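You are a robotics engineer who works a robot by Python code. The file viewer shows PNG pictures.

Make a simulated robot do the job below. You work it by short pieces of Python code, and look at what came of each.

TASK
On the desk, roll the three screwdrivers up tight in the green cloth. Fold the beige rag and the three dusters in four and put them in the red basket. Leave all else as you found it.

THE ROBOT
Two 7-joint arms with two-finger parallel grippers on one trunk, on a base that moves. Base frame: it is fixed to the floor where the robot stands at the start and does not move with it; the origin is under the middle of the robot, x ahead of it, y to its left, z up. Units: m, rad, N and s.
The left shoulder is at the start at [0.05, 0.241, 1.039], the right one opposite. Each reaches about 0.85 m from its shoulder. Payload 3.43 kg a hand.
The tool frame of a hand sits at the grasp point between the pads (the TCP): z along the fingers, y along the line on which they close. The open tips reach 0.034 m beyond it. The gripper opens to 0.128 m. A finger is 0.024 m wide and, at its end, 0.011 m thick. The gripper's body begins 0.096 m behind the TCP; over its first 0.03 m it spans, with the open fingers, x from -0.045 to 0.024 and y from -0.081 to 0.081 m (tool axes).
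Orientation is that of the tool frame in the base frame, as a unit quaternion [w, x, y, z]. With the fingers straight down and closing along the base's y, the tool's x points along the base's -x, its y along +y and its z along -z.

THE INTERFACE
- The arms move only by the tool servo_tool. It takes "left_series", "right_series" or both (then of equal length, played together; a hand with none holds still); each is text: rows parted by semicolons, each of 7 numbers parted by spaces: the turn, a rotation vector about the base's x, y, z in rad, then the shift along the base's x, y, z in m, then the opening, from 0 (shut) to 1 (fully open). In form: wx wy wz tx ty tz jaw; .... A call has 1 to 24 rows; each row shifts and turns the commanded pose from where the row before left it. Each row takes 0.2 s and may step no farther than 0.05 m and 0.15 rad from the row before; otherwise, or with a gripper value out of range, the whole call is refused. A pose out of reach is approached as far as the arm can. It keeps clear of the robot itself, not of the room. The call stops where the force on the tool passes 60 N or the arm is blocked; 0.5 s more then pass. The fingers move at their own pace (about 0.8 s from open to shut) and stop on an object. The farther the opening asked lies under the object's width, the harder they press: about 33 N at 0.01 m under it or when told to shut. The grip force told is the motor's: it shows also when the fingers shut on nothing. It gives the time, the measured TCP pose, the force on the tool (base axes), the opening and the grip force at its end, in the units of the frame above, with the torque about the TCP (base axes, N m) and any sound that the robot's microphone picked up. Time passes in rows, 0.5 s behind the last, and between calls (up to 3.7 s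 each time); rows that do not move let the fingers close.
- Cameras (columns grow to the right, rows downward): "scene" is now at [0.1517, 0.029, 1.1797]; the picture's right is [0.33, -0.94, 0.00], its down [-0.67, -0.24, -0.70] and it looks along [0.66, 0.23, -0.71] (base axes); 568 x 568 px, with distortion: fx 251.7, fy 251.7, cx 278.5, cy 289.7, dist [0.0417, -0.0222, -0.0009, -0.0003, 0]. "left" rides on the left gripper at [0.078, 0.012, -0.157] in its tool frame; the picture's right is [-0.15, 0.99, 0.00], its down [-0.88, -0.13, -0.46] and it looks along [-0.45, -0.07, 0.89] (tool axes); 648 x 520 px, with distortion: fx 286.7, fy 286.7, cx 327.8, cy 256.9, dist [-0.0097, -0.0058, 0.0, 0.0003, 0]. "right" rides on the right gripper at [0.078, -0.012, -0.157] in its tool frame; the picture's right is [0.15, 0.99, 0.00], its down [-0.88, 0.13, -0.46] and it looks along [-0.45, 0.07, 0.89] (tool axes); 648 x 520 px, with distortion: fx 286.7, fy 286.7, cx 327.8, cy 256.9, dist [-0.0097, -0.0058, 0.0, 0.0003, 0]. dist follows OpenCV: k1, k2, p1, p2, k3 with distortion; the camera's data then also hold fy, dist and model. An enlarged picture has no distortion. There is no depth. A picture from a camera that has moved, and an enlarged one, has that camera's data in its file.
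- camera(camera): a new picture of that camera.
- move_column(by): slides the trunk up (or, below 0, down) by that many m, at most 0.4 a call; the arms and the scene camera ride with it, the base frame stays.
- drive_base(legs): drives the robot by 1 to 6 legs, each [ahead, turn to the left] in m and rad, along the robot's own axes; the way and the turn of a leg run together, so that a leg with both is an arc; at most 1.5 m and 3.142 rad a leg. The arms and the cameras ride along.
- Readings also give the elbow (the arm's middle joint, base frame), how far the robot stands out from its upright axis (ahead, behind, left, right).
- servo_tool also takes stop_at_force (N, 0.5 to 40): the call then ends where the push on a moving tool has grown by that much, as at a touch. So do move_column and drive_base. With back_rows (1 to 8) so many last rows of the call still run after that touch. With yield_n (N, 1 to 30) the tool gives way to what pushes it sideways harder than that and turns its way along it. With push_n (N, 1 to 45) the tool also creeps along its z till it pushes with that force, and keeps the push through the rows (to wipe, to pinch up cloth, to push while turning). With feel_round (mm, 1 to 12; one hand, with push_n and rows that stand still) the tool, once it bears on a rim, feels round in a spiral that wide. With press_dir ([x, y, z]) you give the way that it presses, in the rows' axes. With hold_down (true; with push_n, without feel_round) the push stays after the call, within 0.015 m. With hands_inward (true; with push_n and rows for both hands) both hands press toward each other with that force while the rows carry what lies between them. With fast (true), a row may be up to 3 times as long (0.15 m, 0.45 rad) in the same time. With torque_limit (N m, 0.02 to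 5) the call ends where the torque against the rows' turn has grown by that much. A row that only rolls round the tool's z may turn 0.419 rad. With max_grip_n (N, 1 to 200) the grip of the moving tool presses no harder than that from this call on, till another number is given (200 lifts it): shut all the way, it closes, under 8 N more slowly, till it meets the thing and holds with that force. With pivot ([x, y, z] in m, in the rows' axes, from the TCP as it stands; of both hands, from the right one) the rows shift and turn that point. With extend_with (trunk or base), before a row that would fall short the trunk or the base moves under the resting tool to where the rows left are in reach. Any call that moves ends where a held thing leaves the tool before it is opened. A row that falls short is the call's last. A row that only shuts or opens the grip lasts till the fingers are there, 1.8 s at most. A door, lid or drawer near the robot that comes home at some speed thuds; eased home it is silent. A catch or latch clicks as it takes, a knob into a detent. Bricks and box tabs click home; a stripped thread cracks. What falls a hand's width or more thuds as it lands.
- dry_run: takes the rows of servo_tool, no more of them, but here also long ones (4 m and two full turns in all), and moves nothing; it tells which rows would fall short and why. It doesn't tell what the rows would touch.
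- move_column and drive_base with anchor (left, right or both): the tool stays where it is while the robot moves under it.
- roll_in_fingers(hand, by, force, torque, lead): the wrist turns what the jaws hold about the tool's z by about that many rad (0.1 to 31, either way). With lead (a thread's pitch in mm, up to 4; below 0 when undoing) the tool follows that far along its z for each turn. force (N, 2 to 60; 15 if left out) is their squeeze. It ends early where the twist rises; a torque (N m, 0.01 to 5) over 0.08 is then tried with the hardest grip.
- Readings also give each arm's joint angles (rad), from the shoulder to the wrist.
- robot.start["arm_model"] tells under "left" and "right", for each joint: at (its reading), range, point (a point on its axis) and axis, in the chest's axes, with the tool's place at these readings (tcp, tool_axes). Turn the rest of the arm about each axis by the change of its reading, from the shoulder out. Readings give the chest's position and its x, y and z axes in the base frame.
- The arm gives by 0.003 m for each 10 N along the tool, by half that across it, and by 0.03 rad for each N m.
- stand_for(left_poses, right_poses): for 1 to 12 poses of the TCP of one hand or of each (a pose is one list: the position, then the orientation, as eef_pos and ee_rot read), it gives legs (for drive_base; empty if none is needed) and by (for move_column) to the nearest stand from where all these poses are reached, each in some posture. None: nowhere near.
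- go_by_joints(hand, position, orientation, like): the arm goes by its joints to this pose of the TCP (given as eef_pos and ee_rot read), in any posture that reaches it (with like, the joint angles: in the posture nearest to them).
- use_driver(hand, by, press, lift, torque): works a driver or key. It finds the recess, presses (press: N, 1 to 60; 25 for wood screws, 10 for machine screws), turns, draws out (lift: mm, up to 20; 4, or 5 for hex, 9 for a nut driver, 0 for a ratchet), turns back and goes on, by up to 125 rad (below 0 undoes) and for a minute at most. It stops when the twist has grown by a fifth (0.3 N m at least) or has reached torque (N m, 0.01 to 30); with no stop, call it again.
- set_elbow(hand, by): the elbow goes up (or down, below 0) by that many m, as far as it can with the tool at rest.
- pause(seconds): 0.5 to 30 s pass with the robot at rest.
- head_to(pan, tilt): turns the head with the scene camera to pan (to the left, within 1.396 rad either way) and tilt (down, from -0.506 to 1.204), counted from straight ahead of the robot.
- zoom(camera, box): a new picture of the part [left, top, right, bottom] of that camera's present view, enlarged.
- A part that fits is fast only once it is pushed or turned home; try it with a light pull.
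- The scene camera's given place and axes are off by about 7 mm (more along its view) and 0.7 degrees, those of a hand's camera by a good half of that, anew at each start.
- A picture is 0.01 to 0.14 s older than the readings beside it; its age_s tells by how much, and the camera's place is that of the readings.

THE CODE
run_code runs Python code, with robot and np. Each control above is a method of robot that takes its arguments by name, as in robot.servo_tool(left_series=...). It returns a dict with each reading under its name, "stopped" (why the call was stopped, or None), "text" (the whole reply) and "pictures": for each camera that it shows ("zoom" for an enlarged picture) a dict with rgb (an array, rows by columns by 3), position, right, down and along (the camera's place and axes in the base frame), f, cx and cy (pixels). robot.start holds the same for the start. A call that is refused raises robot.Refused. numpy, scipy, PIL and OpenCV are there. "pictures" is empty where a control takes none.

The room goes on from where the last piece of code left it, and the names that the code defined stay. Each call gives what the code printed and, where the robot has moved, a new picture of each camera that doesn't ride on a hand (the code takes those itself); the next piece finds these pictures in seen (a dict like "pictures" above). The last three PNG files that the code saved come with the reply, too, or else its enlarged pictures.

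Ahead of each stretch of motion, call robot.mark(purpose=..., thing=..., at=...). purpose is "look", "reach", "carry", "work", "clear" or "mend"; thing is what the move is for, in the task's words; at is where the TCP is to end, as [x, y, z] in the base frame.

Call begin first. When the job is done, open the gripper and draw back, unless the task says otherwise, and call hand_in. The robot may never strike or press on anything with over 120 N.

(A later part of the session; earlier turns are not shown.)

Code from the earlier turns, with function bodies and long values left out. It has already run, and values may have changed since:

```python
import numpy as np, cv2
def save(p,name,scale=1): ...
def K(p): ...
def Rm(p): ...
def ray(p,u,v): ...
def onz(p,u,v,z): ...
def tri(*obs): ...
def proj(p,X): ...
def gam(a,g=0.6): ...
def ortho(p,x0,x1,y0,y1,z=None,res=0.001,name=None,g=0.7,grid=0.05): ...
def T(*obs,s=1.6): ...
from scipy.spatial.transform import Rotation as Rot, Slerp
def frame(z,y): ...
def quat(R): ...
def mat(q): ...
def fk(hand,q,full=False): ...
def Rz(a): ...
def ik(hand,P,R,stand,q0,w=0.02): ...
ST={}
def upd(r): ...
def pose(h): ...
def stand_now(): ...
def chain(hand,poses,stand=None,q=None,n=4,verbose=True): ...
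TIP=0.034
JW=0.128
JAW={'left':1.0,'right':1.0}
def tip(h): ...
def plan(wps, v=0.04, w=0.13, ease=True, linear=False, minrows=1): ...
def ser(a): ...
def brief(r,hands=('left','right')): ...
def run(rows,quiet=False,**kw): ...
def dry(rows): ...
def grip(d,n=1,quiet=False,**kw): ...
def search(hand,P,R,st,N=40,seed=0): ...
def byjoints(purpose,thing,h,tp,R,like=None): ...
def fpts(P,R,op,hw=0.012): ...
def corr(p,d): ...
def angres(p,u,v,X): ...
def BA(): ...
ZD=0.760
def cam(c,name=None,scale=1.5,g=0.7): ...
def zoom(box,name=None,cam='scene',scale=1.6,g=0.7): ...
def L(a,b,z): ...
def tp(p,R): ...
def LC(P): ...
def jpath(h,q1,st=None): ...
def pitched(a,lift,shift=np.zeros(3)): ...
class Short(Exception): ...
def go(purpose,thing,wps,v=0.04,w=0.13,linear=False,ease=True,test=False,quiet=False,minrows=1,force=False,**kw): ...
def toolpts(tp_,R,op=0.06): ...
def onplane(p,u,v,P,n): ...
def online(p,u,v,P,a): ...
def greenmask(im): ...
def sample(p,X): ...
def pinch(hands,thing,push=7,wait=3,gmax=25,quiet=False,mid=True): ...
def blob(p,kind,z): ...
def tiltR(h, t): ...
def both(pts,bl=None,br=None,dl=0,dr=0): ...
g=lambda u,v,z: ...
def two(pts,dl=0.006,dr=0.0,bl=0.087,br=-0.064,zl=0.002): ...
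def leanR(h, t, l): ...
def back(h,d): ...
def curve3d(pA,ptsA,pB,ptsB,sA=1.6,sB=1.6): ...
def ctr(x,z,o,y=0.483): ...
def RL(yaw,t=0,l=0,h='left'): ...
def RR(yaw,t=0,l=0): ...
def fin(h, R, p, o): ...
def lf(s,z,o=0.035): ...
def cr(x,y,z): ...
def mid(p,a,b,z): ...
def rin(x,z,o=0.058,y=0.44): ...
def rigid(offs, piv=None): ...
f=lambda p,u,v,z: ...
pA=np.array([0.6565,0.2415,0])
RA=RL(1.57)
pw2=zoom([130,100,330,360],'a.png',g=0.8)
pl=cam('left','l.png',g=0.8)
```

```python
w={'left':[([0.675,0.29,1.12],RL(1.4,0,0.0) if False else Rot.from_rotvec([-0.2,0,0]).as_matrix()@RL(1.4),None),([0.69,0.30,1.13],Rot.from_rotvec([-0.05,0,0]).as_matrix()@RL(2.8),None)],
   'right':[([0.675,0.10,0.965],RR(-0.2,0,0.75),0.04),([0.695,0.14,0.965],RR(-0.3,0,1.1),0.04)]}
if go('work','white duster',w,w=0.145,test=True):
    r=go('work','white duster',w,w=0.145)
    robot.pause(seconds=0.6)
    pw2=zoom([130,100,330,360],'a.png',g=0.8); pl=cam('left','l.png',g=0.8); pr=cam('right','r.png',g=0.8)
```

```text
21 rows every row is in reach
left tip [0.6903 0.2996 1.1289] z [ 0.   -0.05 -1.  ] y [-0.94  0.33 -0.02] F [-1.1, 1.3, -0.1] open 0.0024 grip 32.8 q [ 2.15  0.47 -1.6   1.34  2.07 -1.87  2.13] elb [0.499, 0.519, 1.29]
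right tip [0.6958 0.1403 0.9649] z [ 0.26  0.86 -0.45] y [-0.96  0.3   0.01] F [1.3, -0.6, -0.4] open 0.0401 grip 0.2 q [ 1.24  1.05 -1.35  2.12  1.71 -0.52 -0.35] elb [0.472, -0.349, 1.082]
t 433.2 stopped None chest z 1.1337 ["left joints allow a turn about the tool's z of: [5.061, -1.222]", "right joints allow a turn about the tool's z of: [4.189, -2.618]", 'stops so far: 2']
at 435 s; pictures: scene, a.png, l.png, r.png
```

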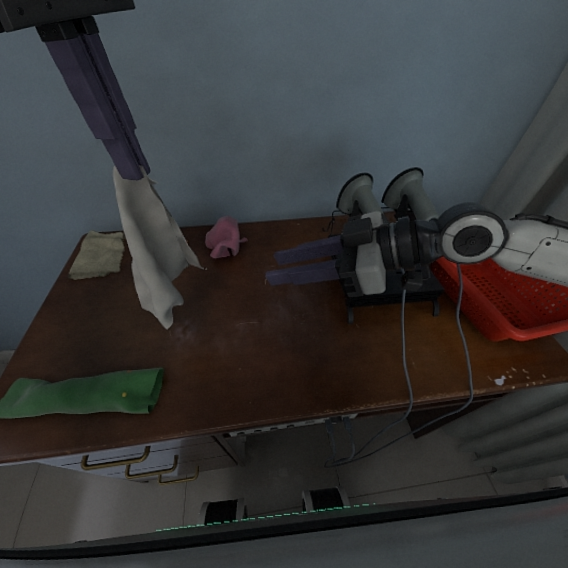

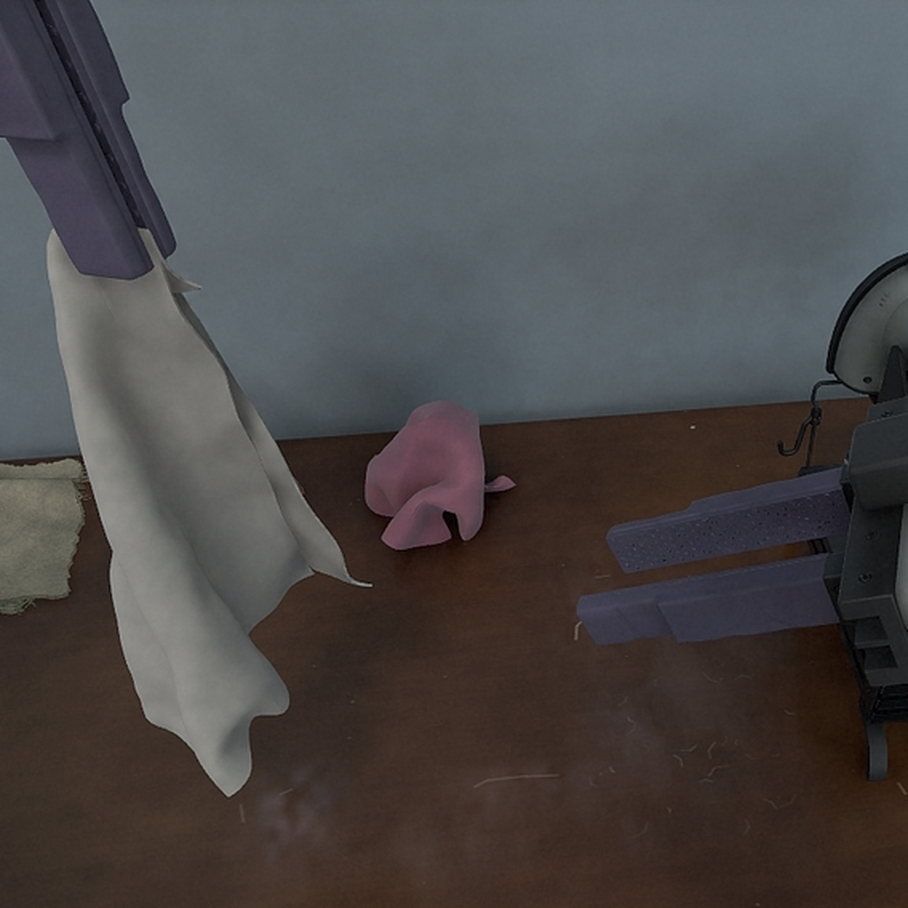

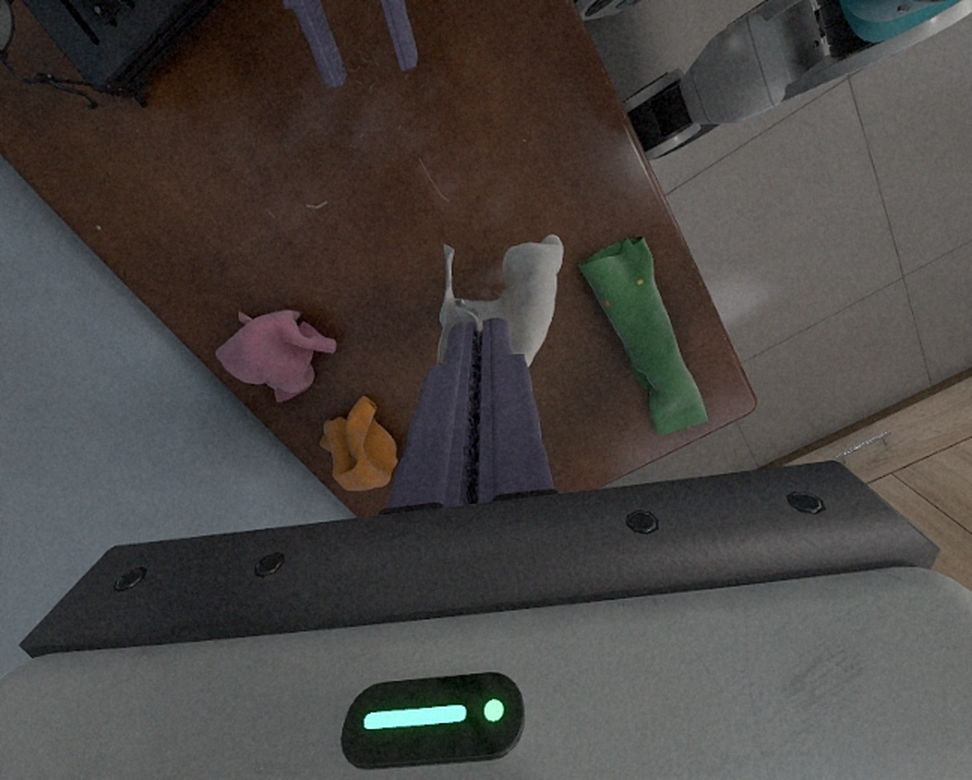

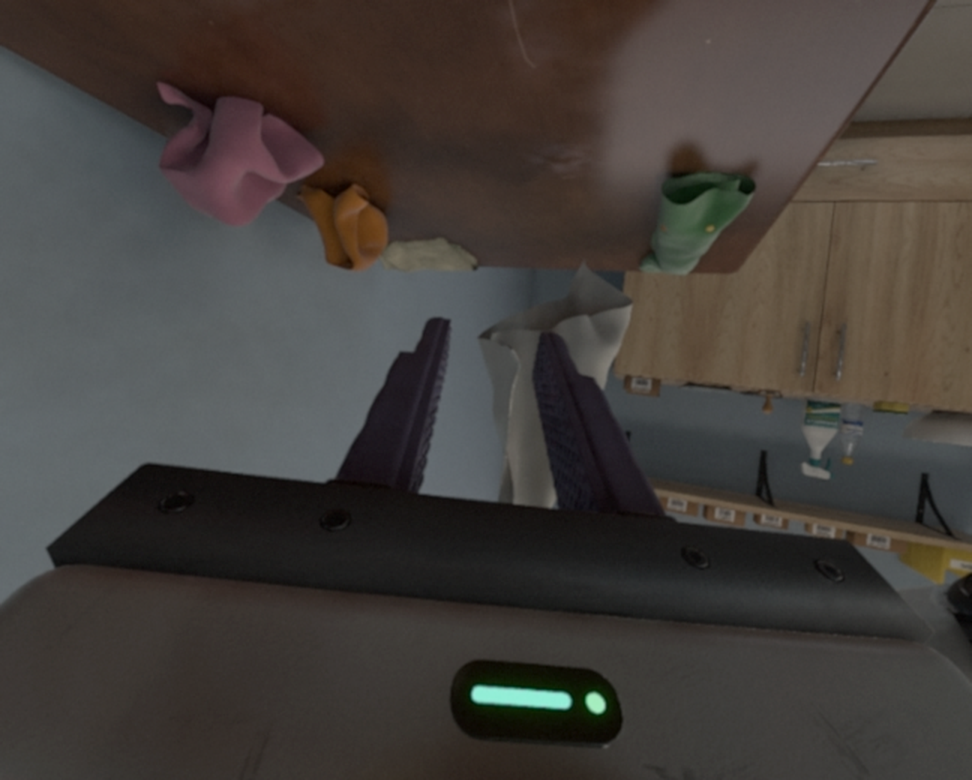

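```python
z2=zoom([130,220,230,340],'z2.png',g=0.7); zl=zoom([270,140,390,260],'zl.png',cam='left',g=0.7); zr=zoom([295,160,435,340],'zr.png',cam='right',g=0.6)
print(tri((pw2,371/1.6,586/1.6),(pl,444/1.5,244/1.5)),tri((pw2,371/1.6,586/1.6),(pr,480/1.5,337/1.5)))
```

```text
(array([0.7109, 0.2589, 0.9517]), [0.0004, 0.0004]) (array([0.7315, 0.2634, 0.9407]), [0.0065, 0.0065])
at 435 s; pictures: z2.png, zl.png, zr.png
```

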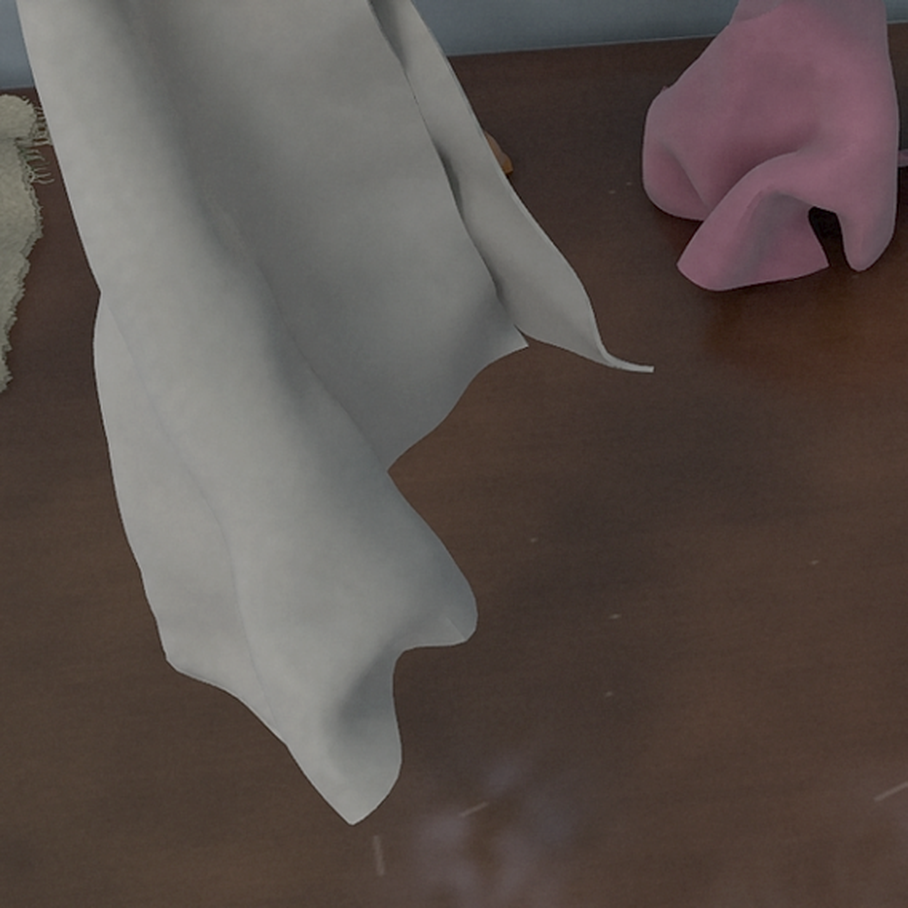

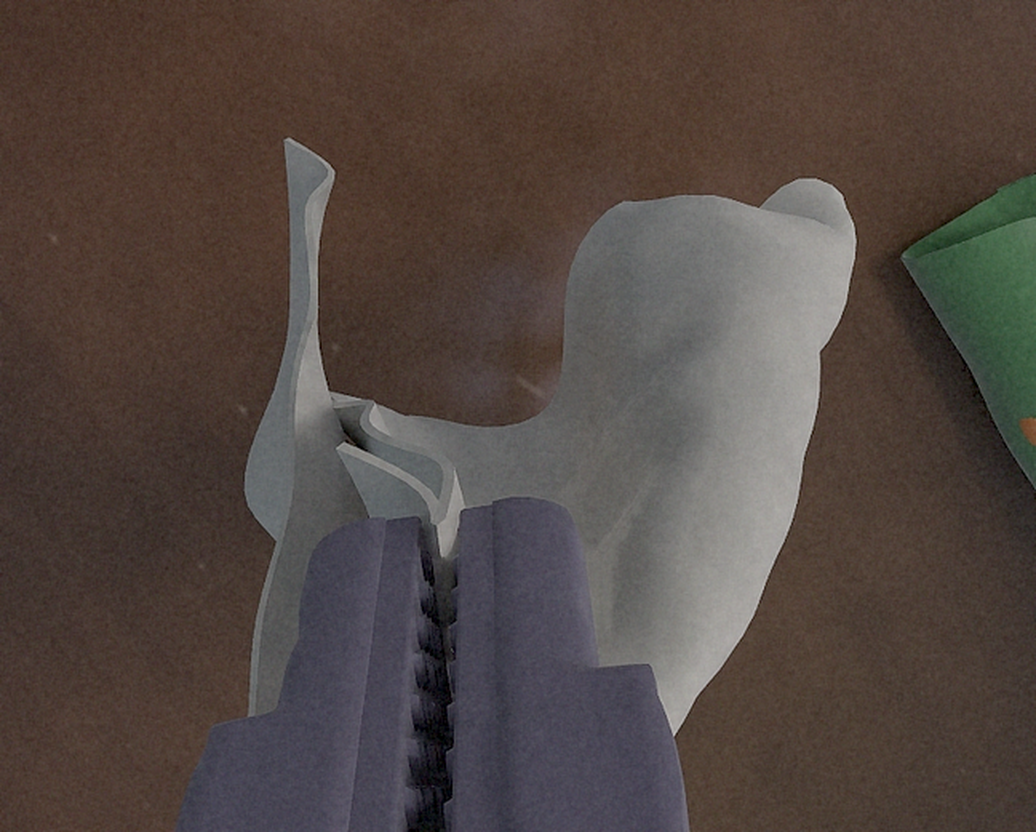

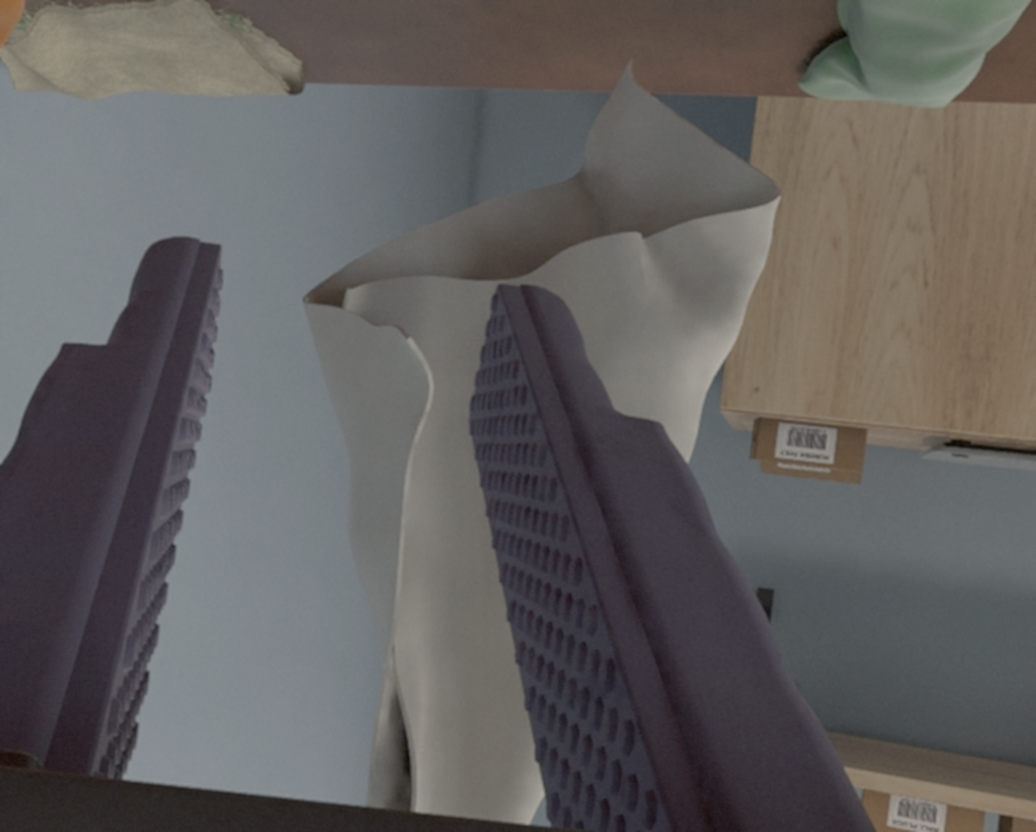

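```python
print(T((z2,652,370),(zl,288,139),(zr,408,338)),'C',T((z2,527,346),(zr,348,289)),'edge',T((z2,605,352),(zl,333,172)))
Rg=RR(-0.3,0,1.15); gp=np.array([0.7165,0.281,0.951])
r=go('reach','white duster',{'right':[(gp-0.05*Rg[:,2],Rg,0.034),(gp,Rg,0.03)]},v=[0.035,0.018],quiet=True)
zl=zoom([250,120,410,280],'zl.png',cam='left',g=0.7)
r=grip({'right':0},max_grip_n=200)
z2=zoom([130,200,270,340],'z2.png',g=0.7)
```

```text
(array([0.7086, 0.2578, 0.9531]), [0.001, 0.0009, 0.0005]) C (array([0.7352, 0.2973, 0.9369]), [0.0004, 0.0004]) edge (array([0.7018, 0.2652, 0.9663]), [0.0005, 0.0005])
right tip [0.7156 0.2809 0.9509] z [ 0.27  0.87 -0.41] y [-0.96  0.29 -0.  ] F [1.1, -0.9, 0.4] open 0.0019 grip 32.9 q [ 1.24  0.6  -1.42  1.92  1.15 -0.48  0.16] elb [0.558, -0.243, 1.05]
t 438.0 stopped None chest z 1.1339 ["right joints allow a turn about the tool's z of: [3.491, -6.109]", 'stops so far: 2']
at 438 s; pictures: scene, zl.png, z2.png
```

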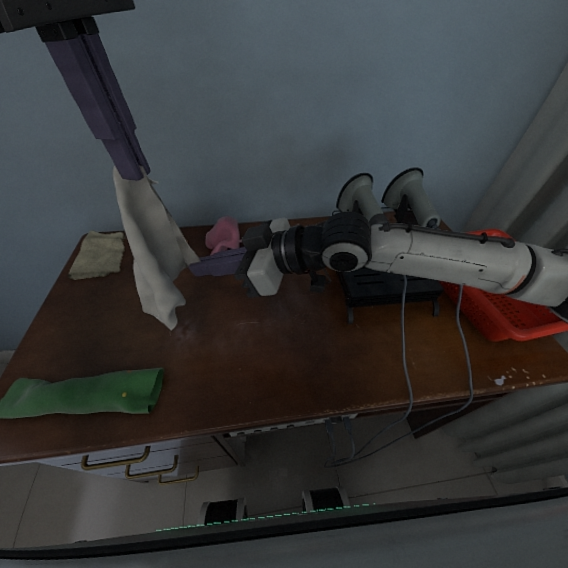

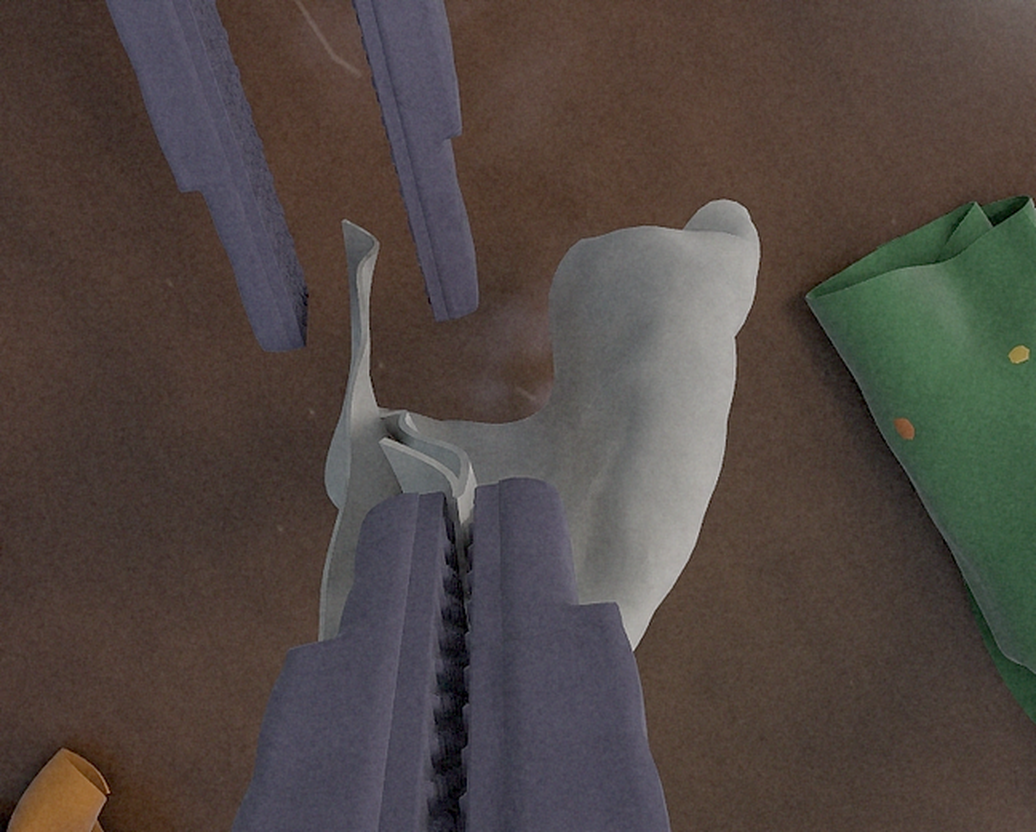

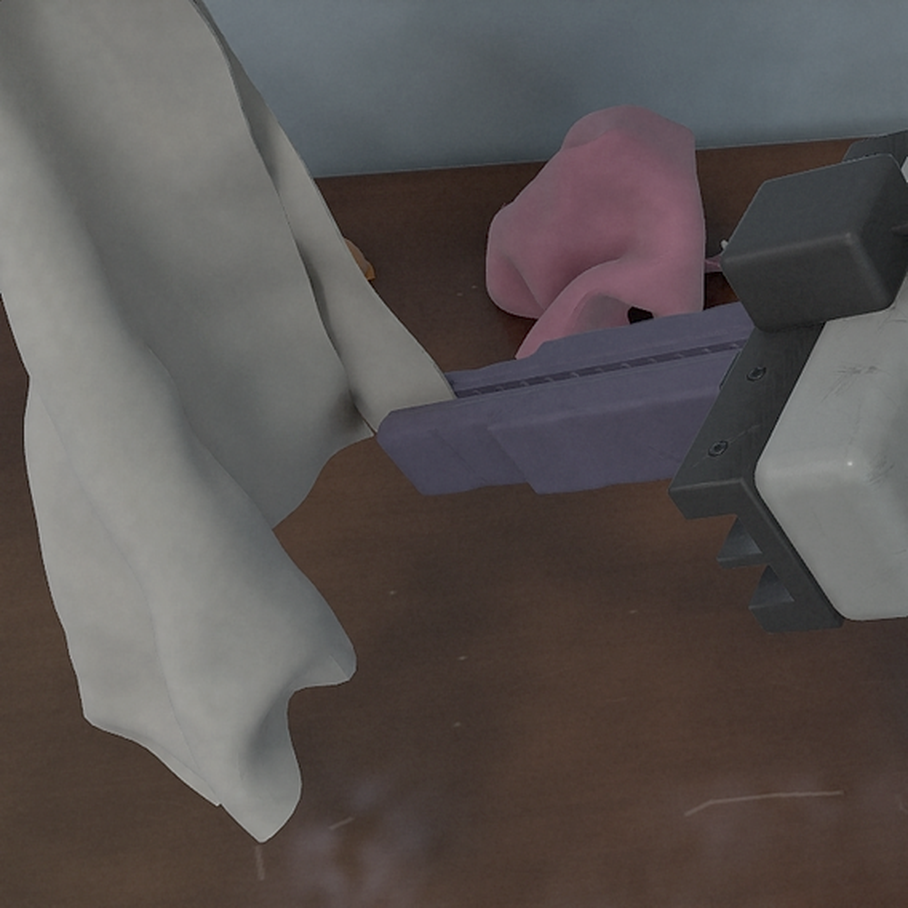

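```python
import inspect
print(tip('left'), tip('right'), JAW)
ps=cam('scene','s.png')
pl=cam('left','l.png')
pr=cam('right','r.png')
```

```text
[0.6902 0.2997 1.1288] [0.7156 0.2809 0.9509] {'left': 0.0, 'right': 0.0}
at 439 s; pictures: s.png, l.png, r.png
```

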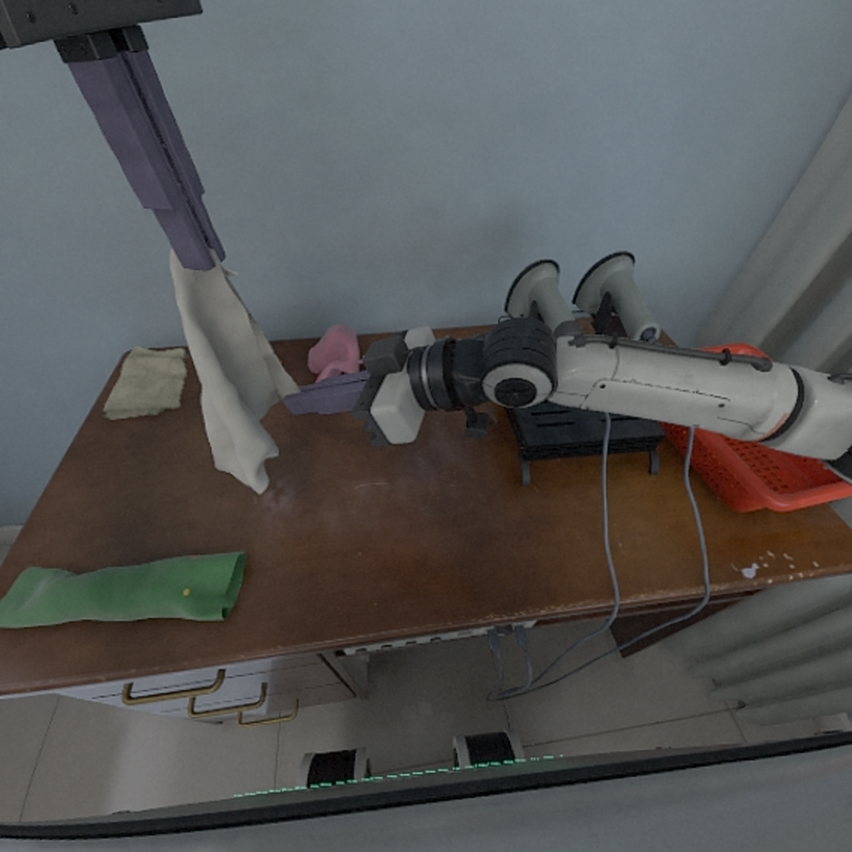

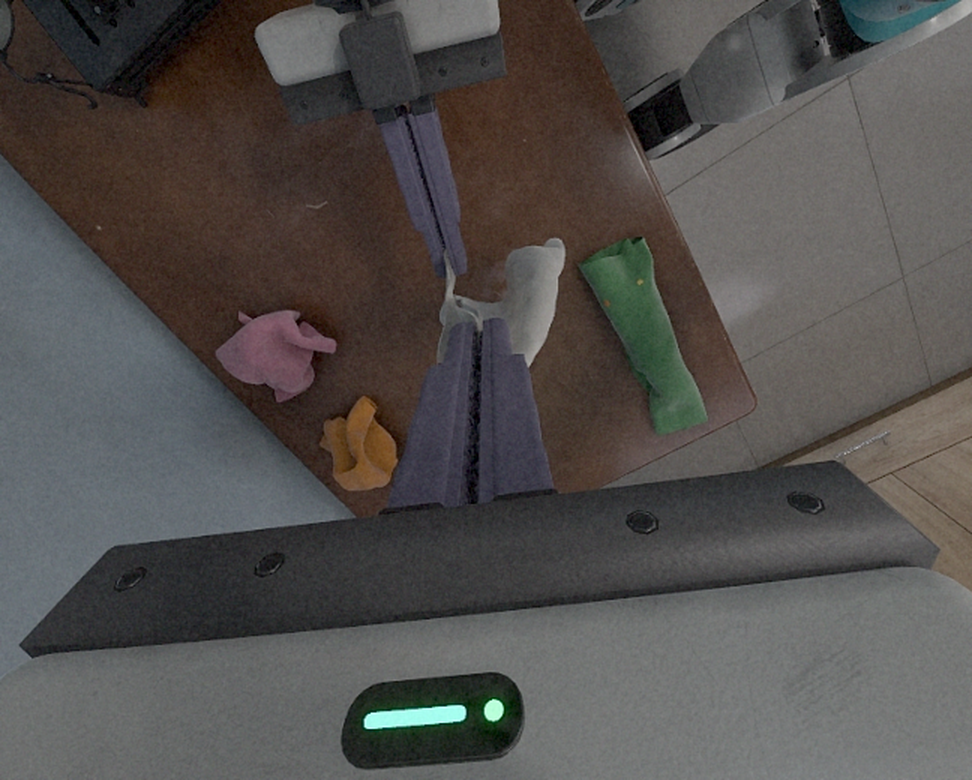

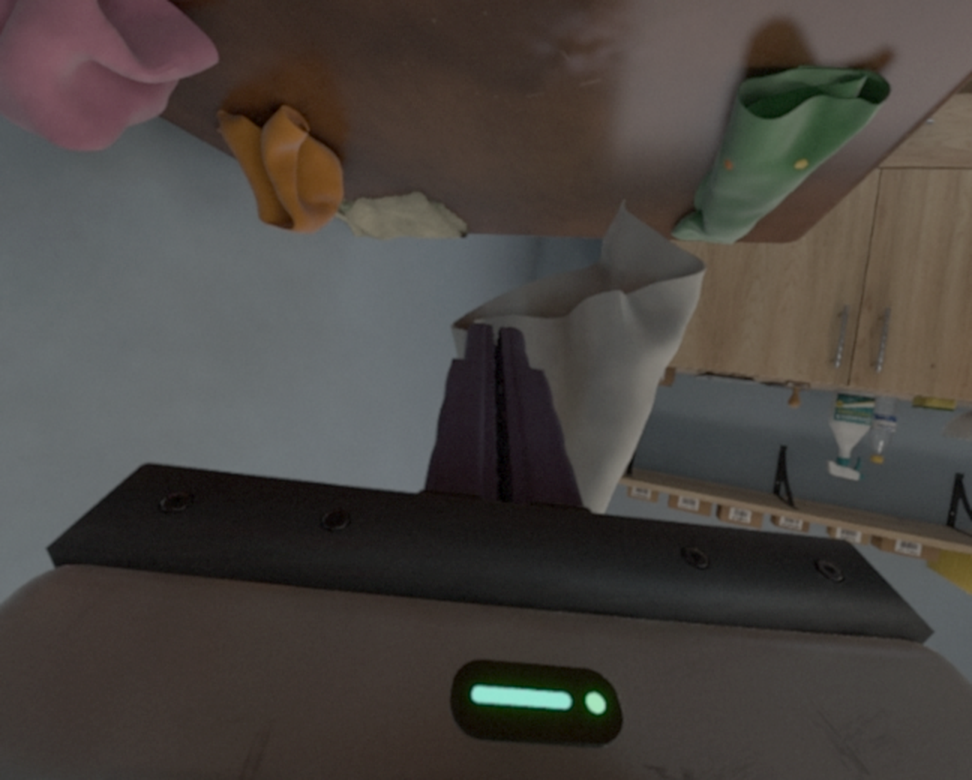

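```python
print(TIP,JW,ZD)
for h in ('left','right'): print(h,pose(h)[1].round(2),ST[h+'_joint angles'])
wp={'left':[([0.69,0.31,1.12],RL(1.9),None),([0.70,0.33,1.09],RL(0.9),None),([0.70,0.345,1.04],RL(0,0,0.05),None)],
    'right':[([0.712,0.25,0.965],RR(-0.2,0,0.85),None),([0.705,0.20,0.995],RR(-0.1,0,0.45),None),([0.70,0.178,1.04],RR(0,0,0.05),None)]}
go('work','white duster',wp,test=True)
```

```text
0.034 0.128 0.76
left [[-0.34 -0.94  0.  ]
 [-0.94  0.34 -0.05]
 [ 0.05 -0.02 -1.  ]] [2.154, 0.475, -1.599, 1.344, 2.072, -1.868, 2.126]
right [[-0.12 -0.96  0.27]
 [-0.39  0.29  0.87]
 [-0.91 -0.   -0.41]] [1.241, 0.599, -1.421, 1.916, 1.154, -0.48, 0.161]
24 rows every row is in reach
at 439 s; pictures: scene
```

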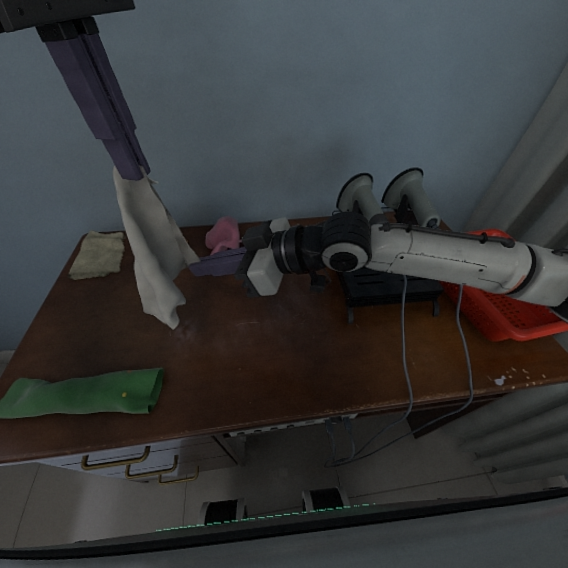

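```python
r=go('work','white duster',wp,max_grip_n=25)
ps=zoom([130,100,360,360],'s.png')
pl=cam('left','l.png'); pr=cam('right','r.png')
```

```text
left tip [0.6998 0.3448 1.0399] z [ 0.   -0.05 -1.  ] y [ 1.  0. -0.] F [0.3, 1.6, 0.0] open 0.0024 grip 32.6 q [ 1.92  0.65 -1.52  1.53  1.88 -1.8  -0.69] elb [0.501, 0.567, 1.224]
right tip [0.7    0.1781 1.0407] z [ 0.    0.05 -1.  ] y [-1. -0. -0.] F [1.6, -1.2, -1.9] open 0.0019 grip 33.4 q [ 1.93  0.14 -1.51  1.28  1.9  -1.73 -0.33] elb [0.586, -0.105, 1.244]
t 443.9 stopped None chest z 1.1335 ["left joints allow a turn about the tool's z of: [2.269, -3.84]", "right joints allow a turn about the tool's z of: [3.665, -2.618]", 'stops so far: 2']
at 445 s; pictures: scene, s.png, l.png, r.png
```

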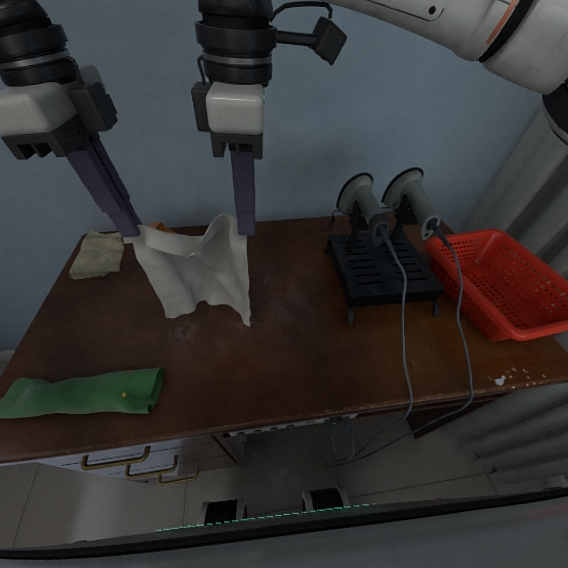

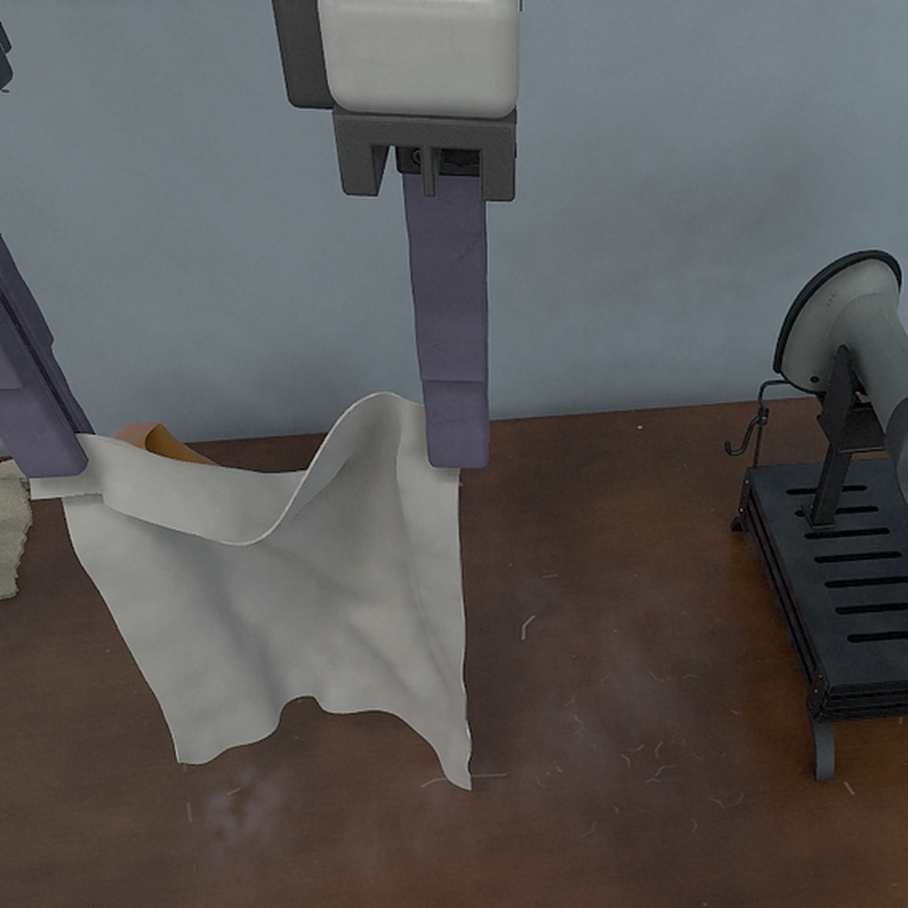

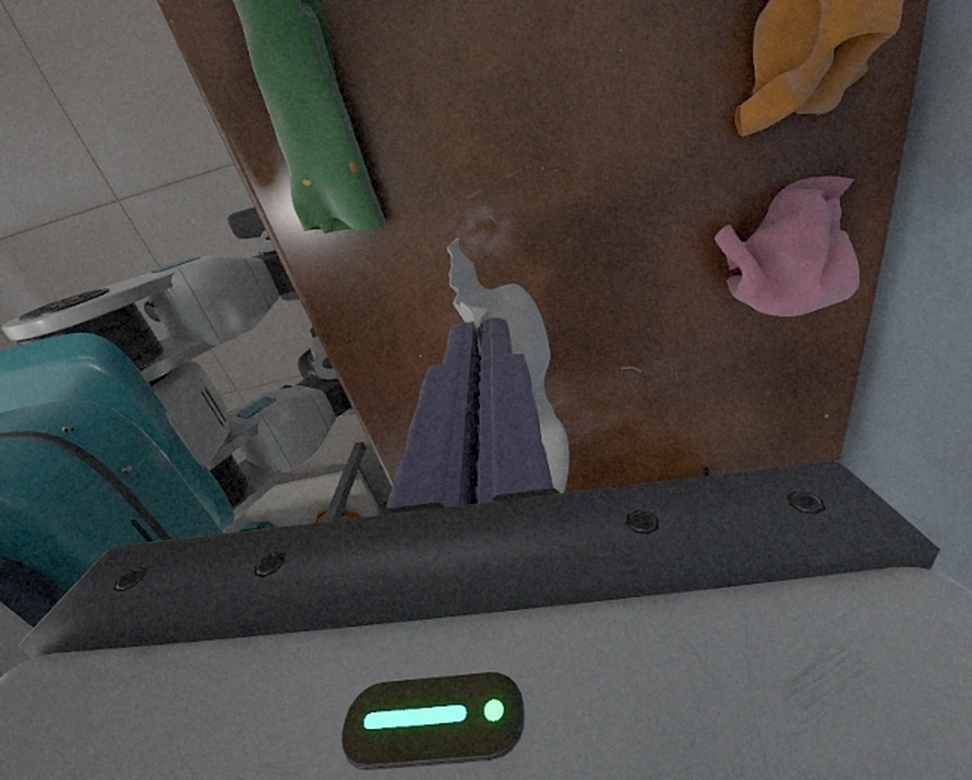

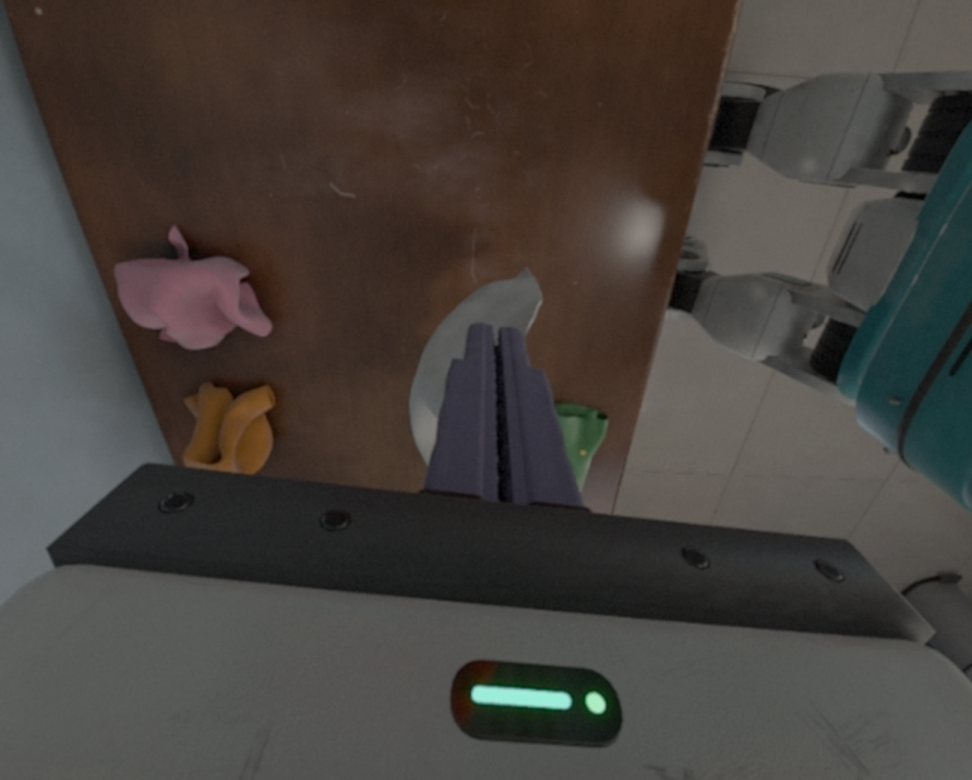

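```python
C_=T((ps,470,789),(pr,527*1.6/1.5,270*1.6/1.5)); print(C_)
B_=T((ps,178,762),(pl,455*1.6/1.5,240*1.6/1.5)); print(B_)
zl=zoom([230,110,420,300],'l.png',cam='left'); zr=zoom([230,130,420,320],'r.png',cam='right')
```

```text
(array([0.6666, 0.1901, 0.8264]), [0.0001, 0.0001])
(array([0.6776, 0.3559, 0.8454]), [0.0003, 0.0003])
at 445 s; pictures: l.png, r.png
```

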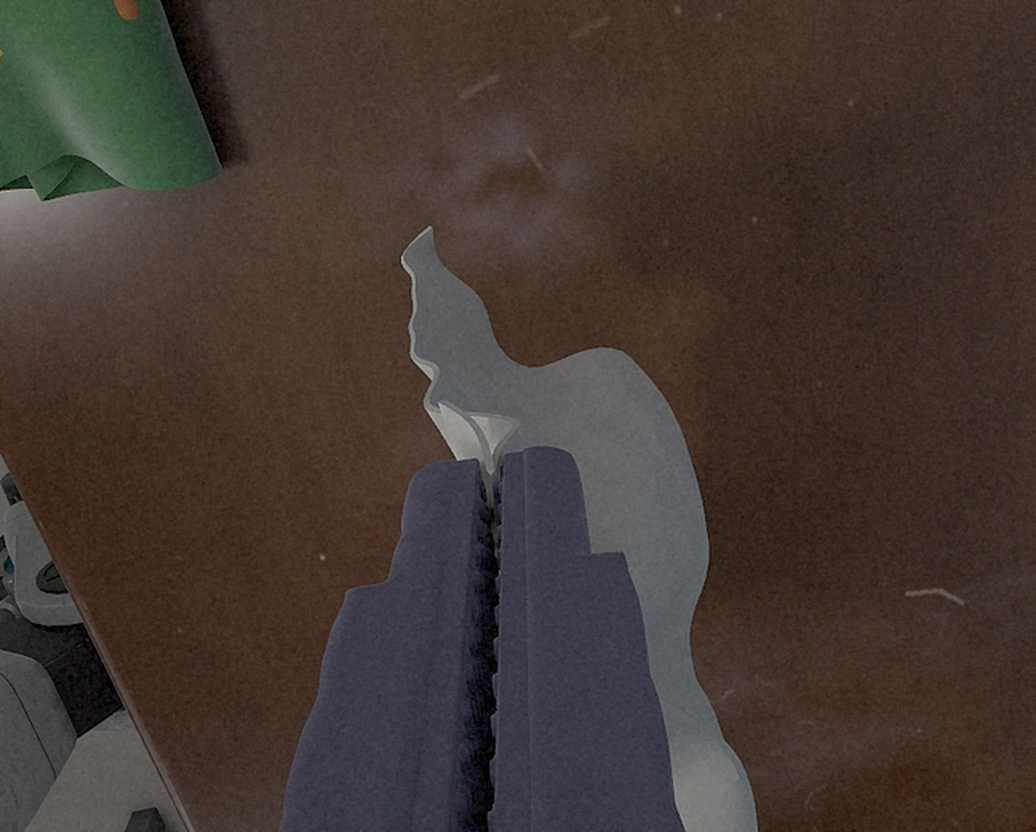

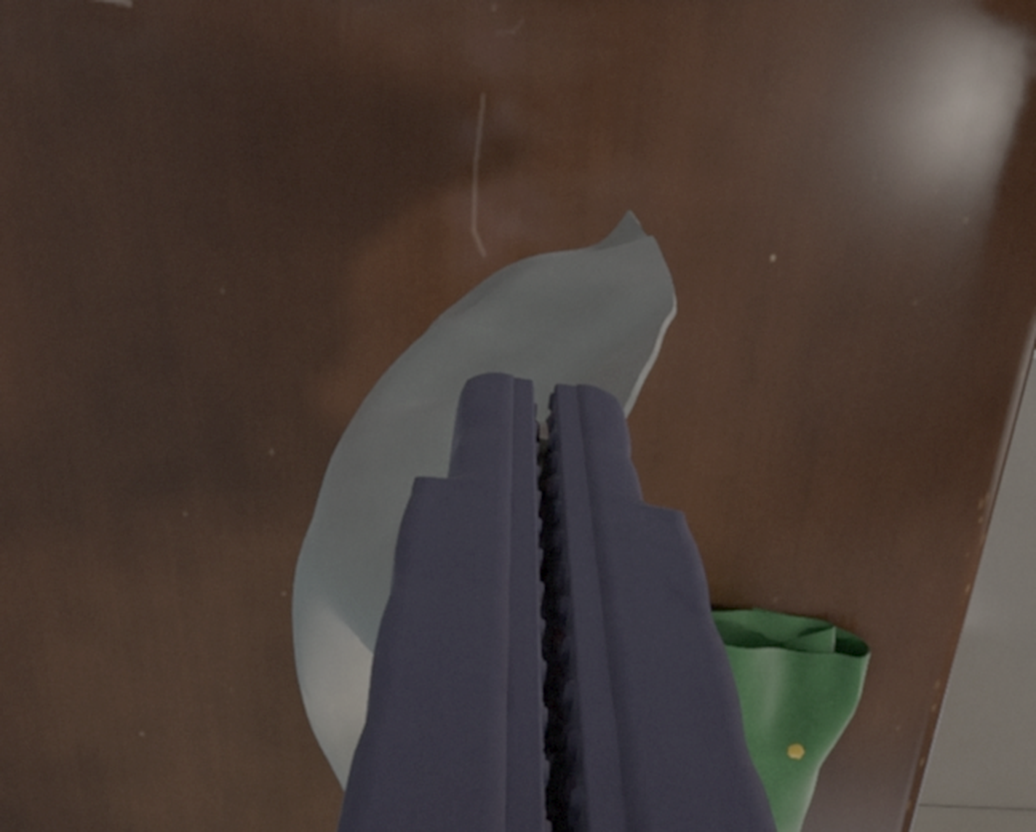

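```python
yl,yr=0.328,0.138
wp={'left':[([0.665,0.333,0.985],RL(0,0,0.05),None),([0.70,yl,0.925],RL(0,0,0.05),None),([0.765,yl,0.88],RL(0,-0.05,0.05),None),([0.825,yl,0.862],RL(0,-0.1,0.05),None)],
    'right':[([0.665,0.146,0.997],RR(0,0,0.0),None),([0.70,yr,0.94],RR(0,0,0.0),None),([0.765,yr,0.895],RR(0,-0.05,0),None),([0.825,yr,0.877],RR(0,-0.1,0),None)]}
r=go('work','white duster',wp,v=0.025)
ps=zoom([140,200,320,380],'s.png')
pl=cam('left','l.png'); pr=cam('right','r.png')
```

```text
left tip [0.8252 0.328  0.8622] z [ 0.1  -0.05 -0.99] y [1.  0.  0.1] F [-1.3, 1.1, 0.1] open 0.0024 grip 33.4 q [ 1.63  0.43 -1.67  1.16  1.63 -1.41 -0.91] elb [0.551, 0.51, 1.145]
right tip [0.8257 0.1382 0.8765] z [ 0.1 -0.  -1. ] y [-1.    0.01 -0.1 ] F [-0.2, -0.3, -0.5] open 0.0019 grip 32.4 q [ 1.66  0.09 -1.7   0.97  1.64 -1.47 -0.63] elb [0.605, -0.09, 1.157]
t 447.8 stopped None chest z 1.131 ["left joints allow a turn about the tool's z of: [2.094, -3.84]", "right joints allow a turn about the tool's z of: [3.665, -2.269]", 'stops so far: 2']
at 448 s; pictures: scene, s.png, l.png, r.png
```

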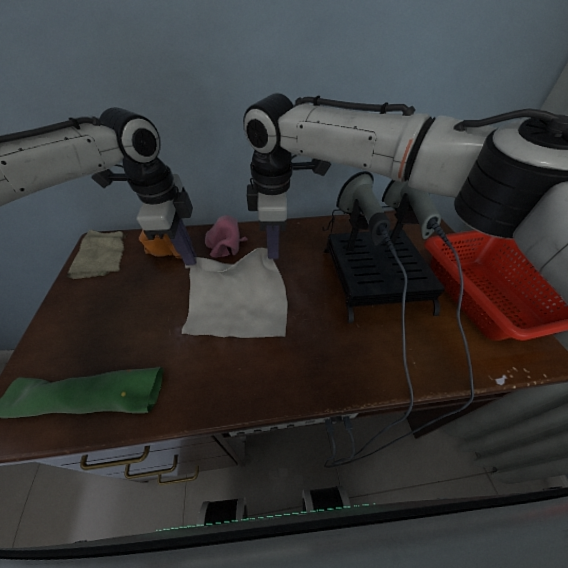

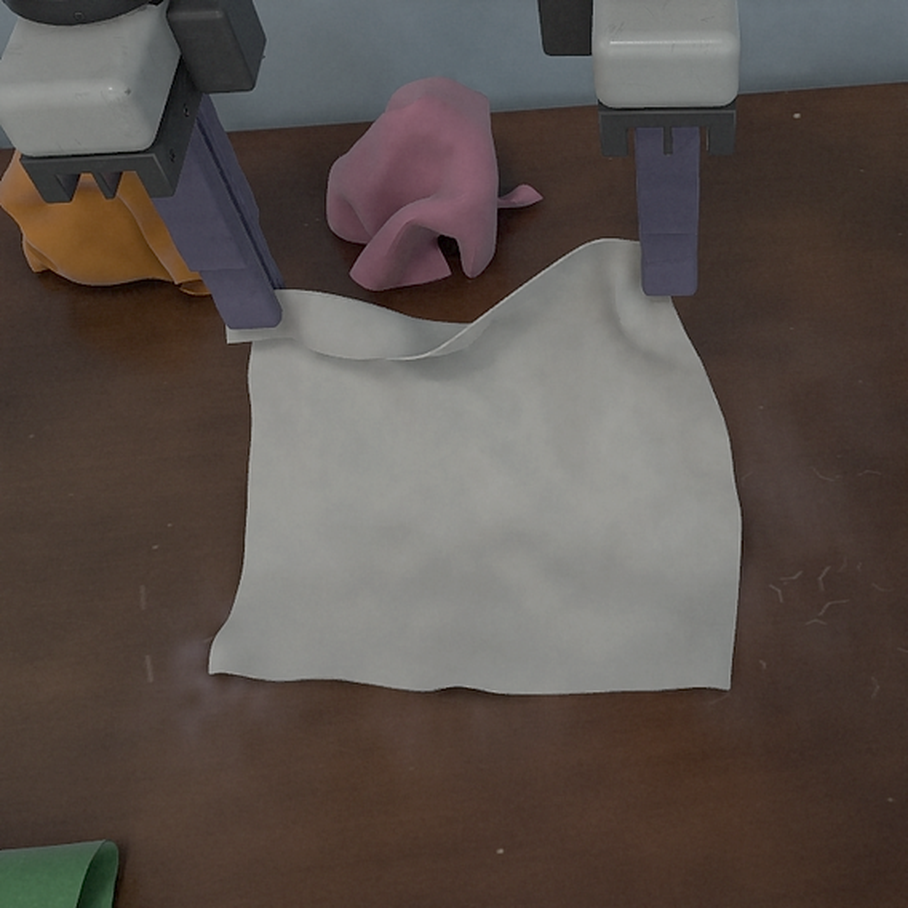

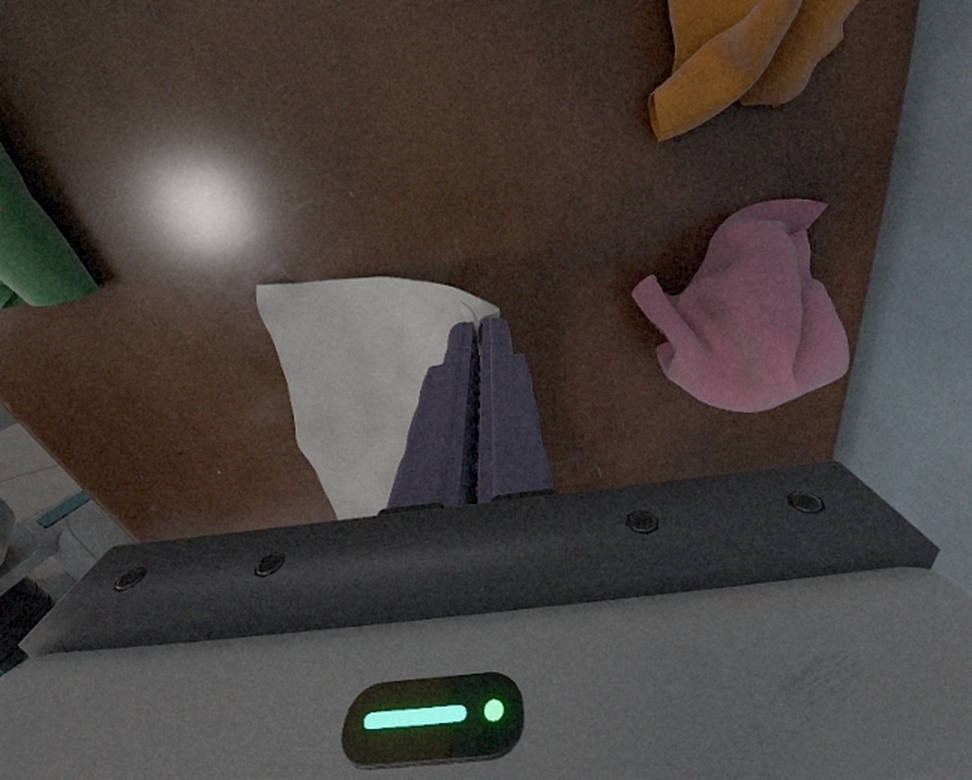

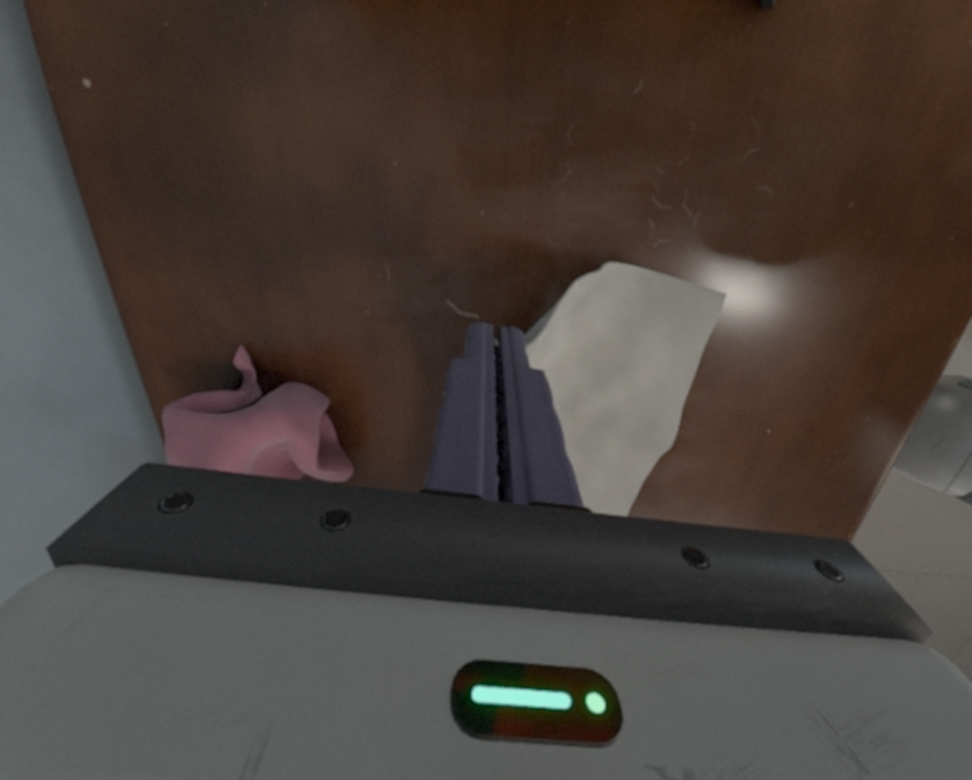

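```python
k=1.6/1.5
print(T((ps,209,672),(pl,257*k,285*k)), T((ps,731,689),(pr,724*k,294*k)))
print(f(ps,209,672,0.762),f(ps,731,689,0.762),f(ps,742,520,0.765),f(ps,245,560,0.765))
```

```text
(array([0.6919, 0.3519, 0.762 ]), [0.0004, 0.0004]) (array([0.6768, 0.115 , 0.7597]), [0.0001, 0.0001])
[0.6917 0.3522 0.762 ] [0.6755 0.1152 0.762 ] [0.7688 0.105  0.765 ] [0.7518 0.3468 0.765 ]
at 448 s; pictures: none, as the robot has not moved
```

```python
wp={'left':[([0.815,0.330,0.842],RL(0,0,0.05),None),([0.775,0.332,0.822],RL(0,0.05,0.05),None),([0.742,0.333,0.80],RL(0,0.1,0.03),None),([0.728,0.333,0.788],RL(0,0.1,0.0),None)],
    'right':[([0.808,0.132,0.856],RR(0,-0.2,0),None),([0.76,0.128,0.835],RR(0,-0.35,0),None),([0.72,0.127,0.803],RR(0,-0.5,0),None),([0.703,0.127,0.782],RR(0,-0.55,0),None)]}
r=go('work','white duster',wp,v=0.02)
ps=zoom([150,240,310,400],'s.png')
pl=cam('left','l.png'); pr=cam('right','r.png')
```

```text
left tip [0.7275 0.3329 0.7878] z [-0.1  -0.01 -0.99] y [ 0.99  0.   -0.1 ] F [-1.1, 2.5, -0.3] open 0.0024 grip 33.0 q [ 1.5   0.52 -1.72  1.38  1.62 -1.44 -0.77] elb [0.537, 0.535, 1.114]
right tip [0.7022 0.1272 0.7817] z [ 0.52  0.   -0.85] y [-0.85 -0.01 -0.53] F [1.4, -0.1, -0.6] open 0.0019 grip 33.8 q [ 1.59  0.26 -2.02  1.97  0.85 -1.34  0.4 ] elb [0.603, -0.145, 1.134]
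t 450.2 stopped None chest z 1.1365 ["left joints allow a turn about the tool's z of: [2.094, -3.665]", "right joints allow a turn about the tool's z of: [3.84, -3.84]", 'stops so far: 2']
at 450 s; pictures: scene, s.png, l.png, r.png
```

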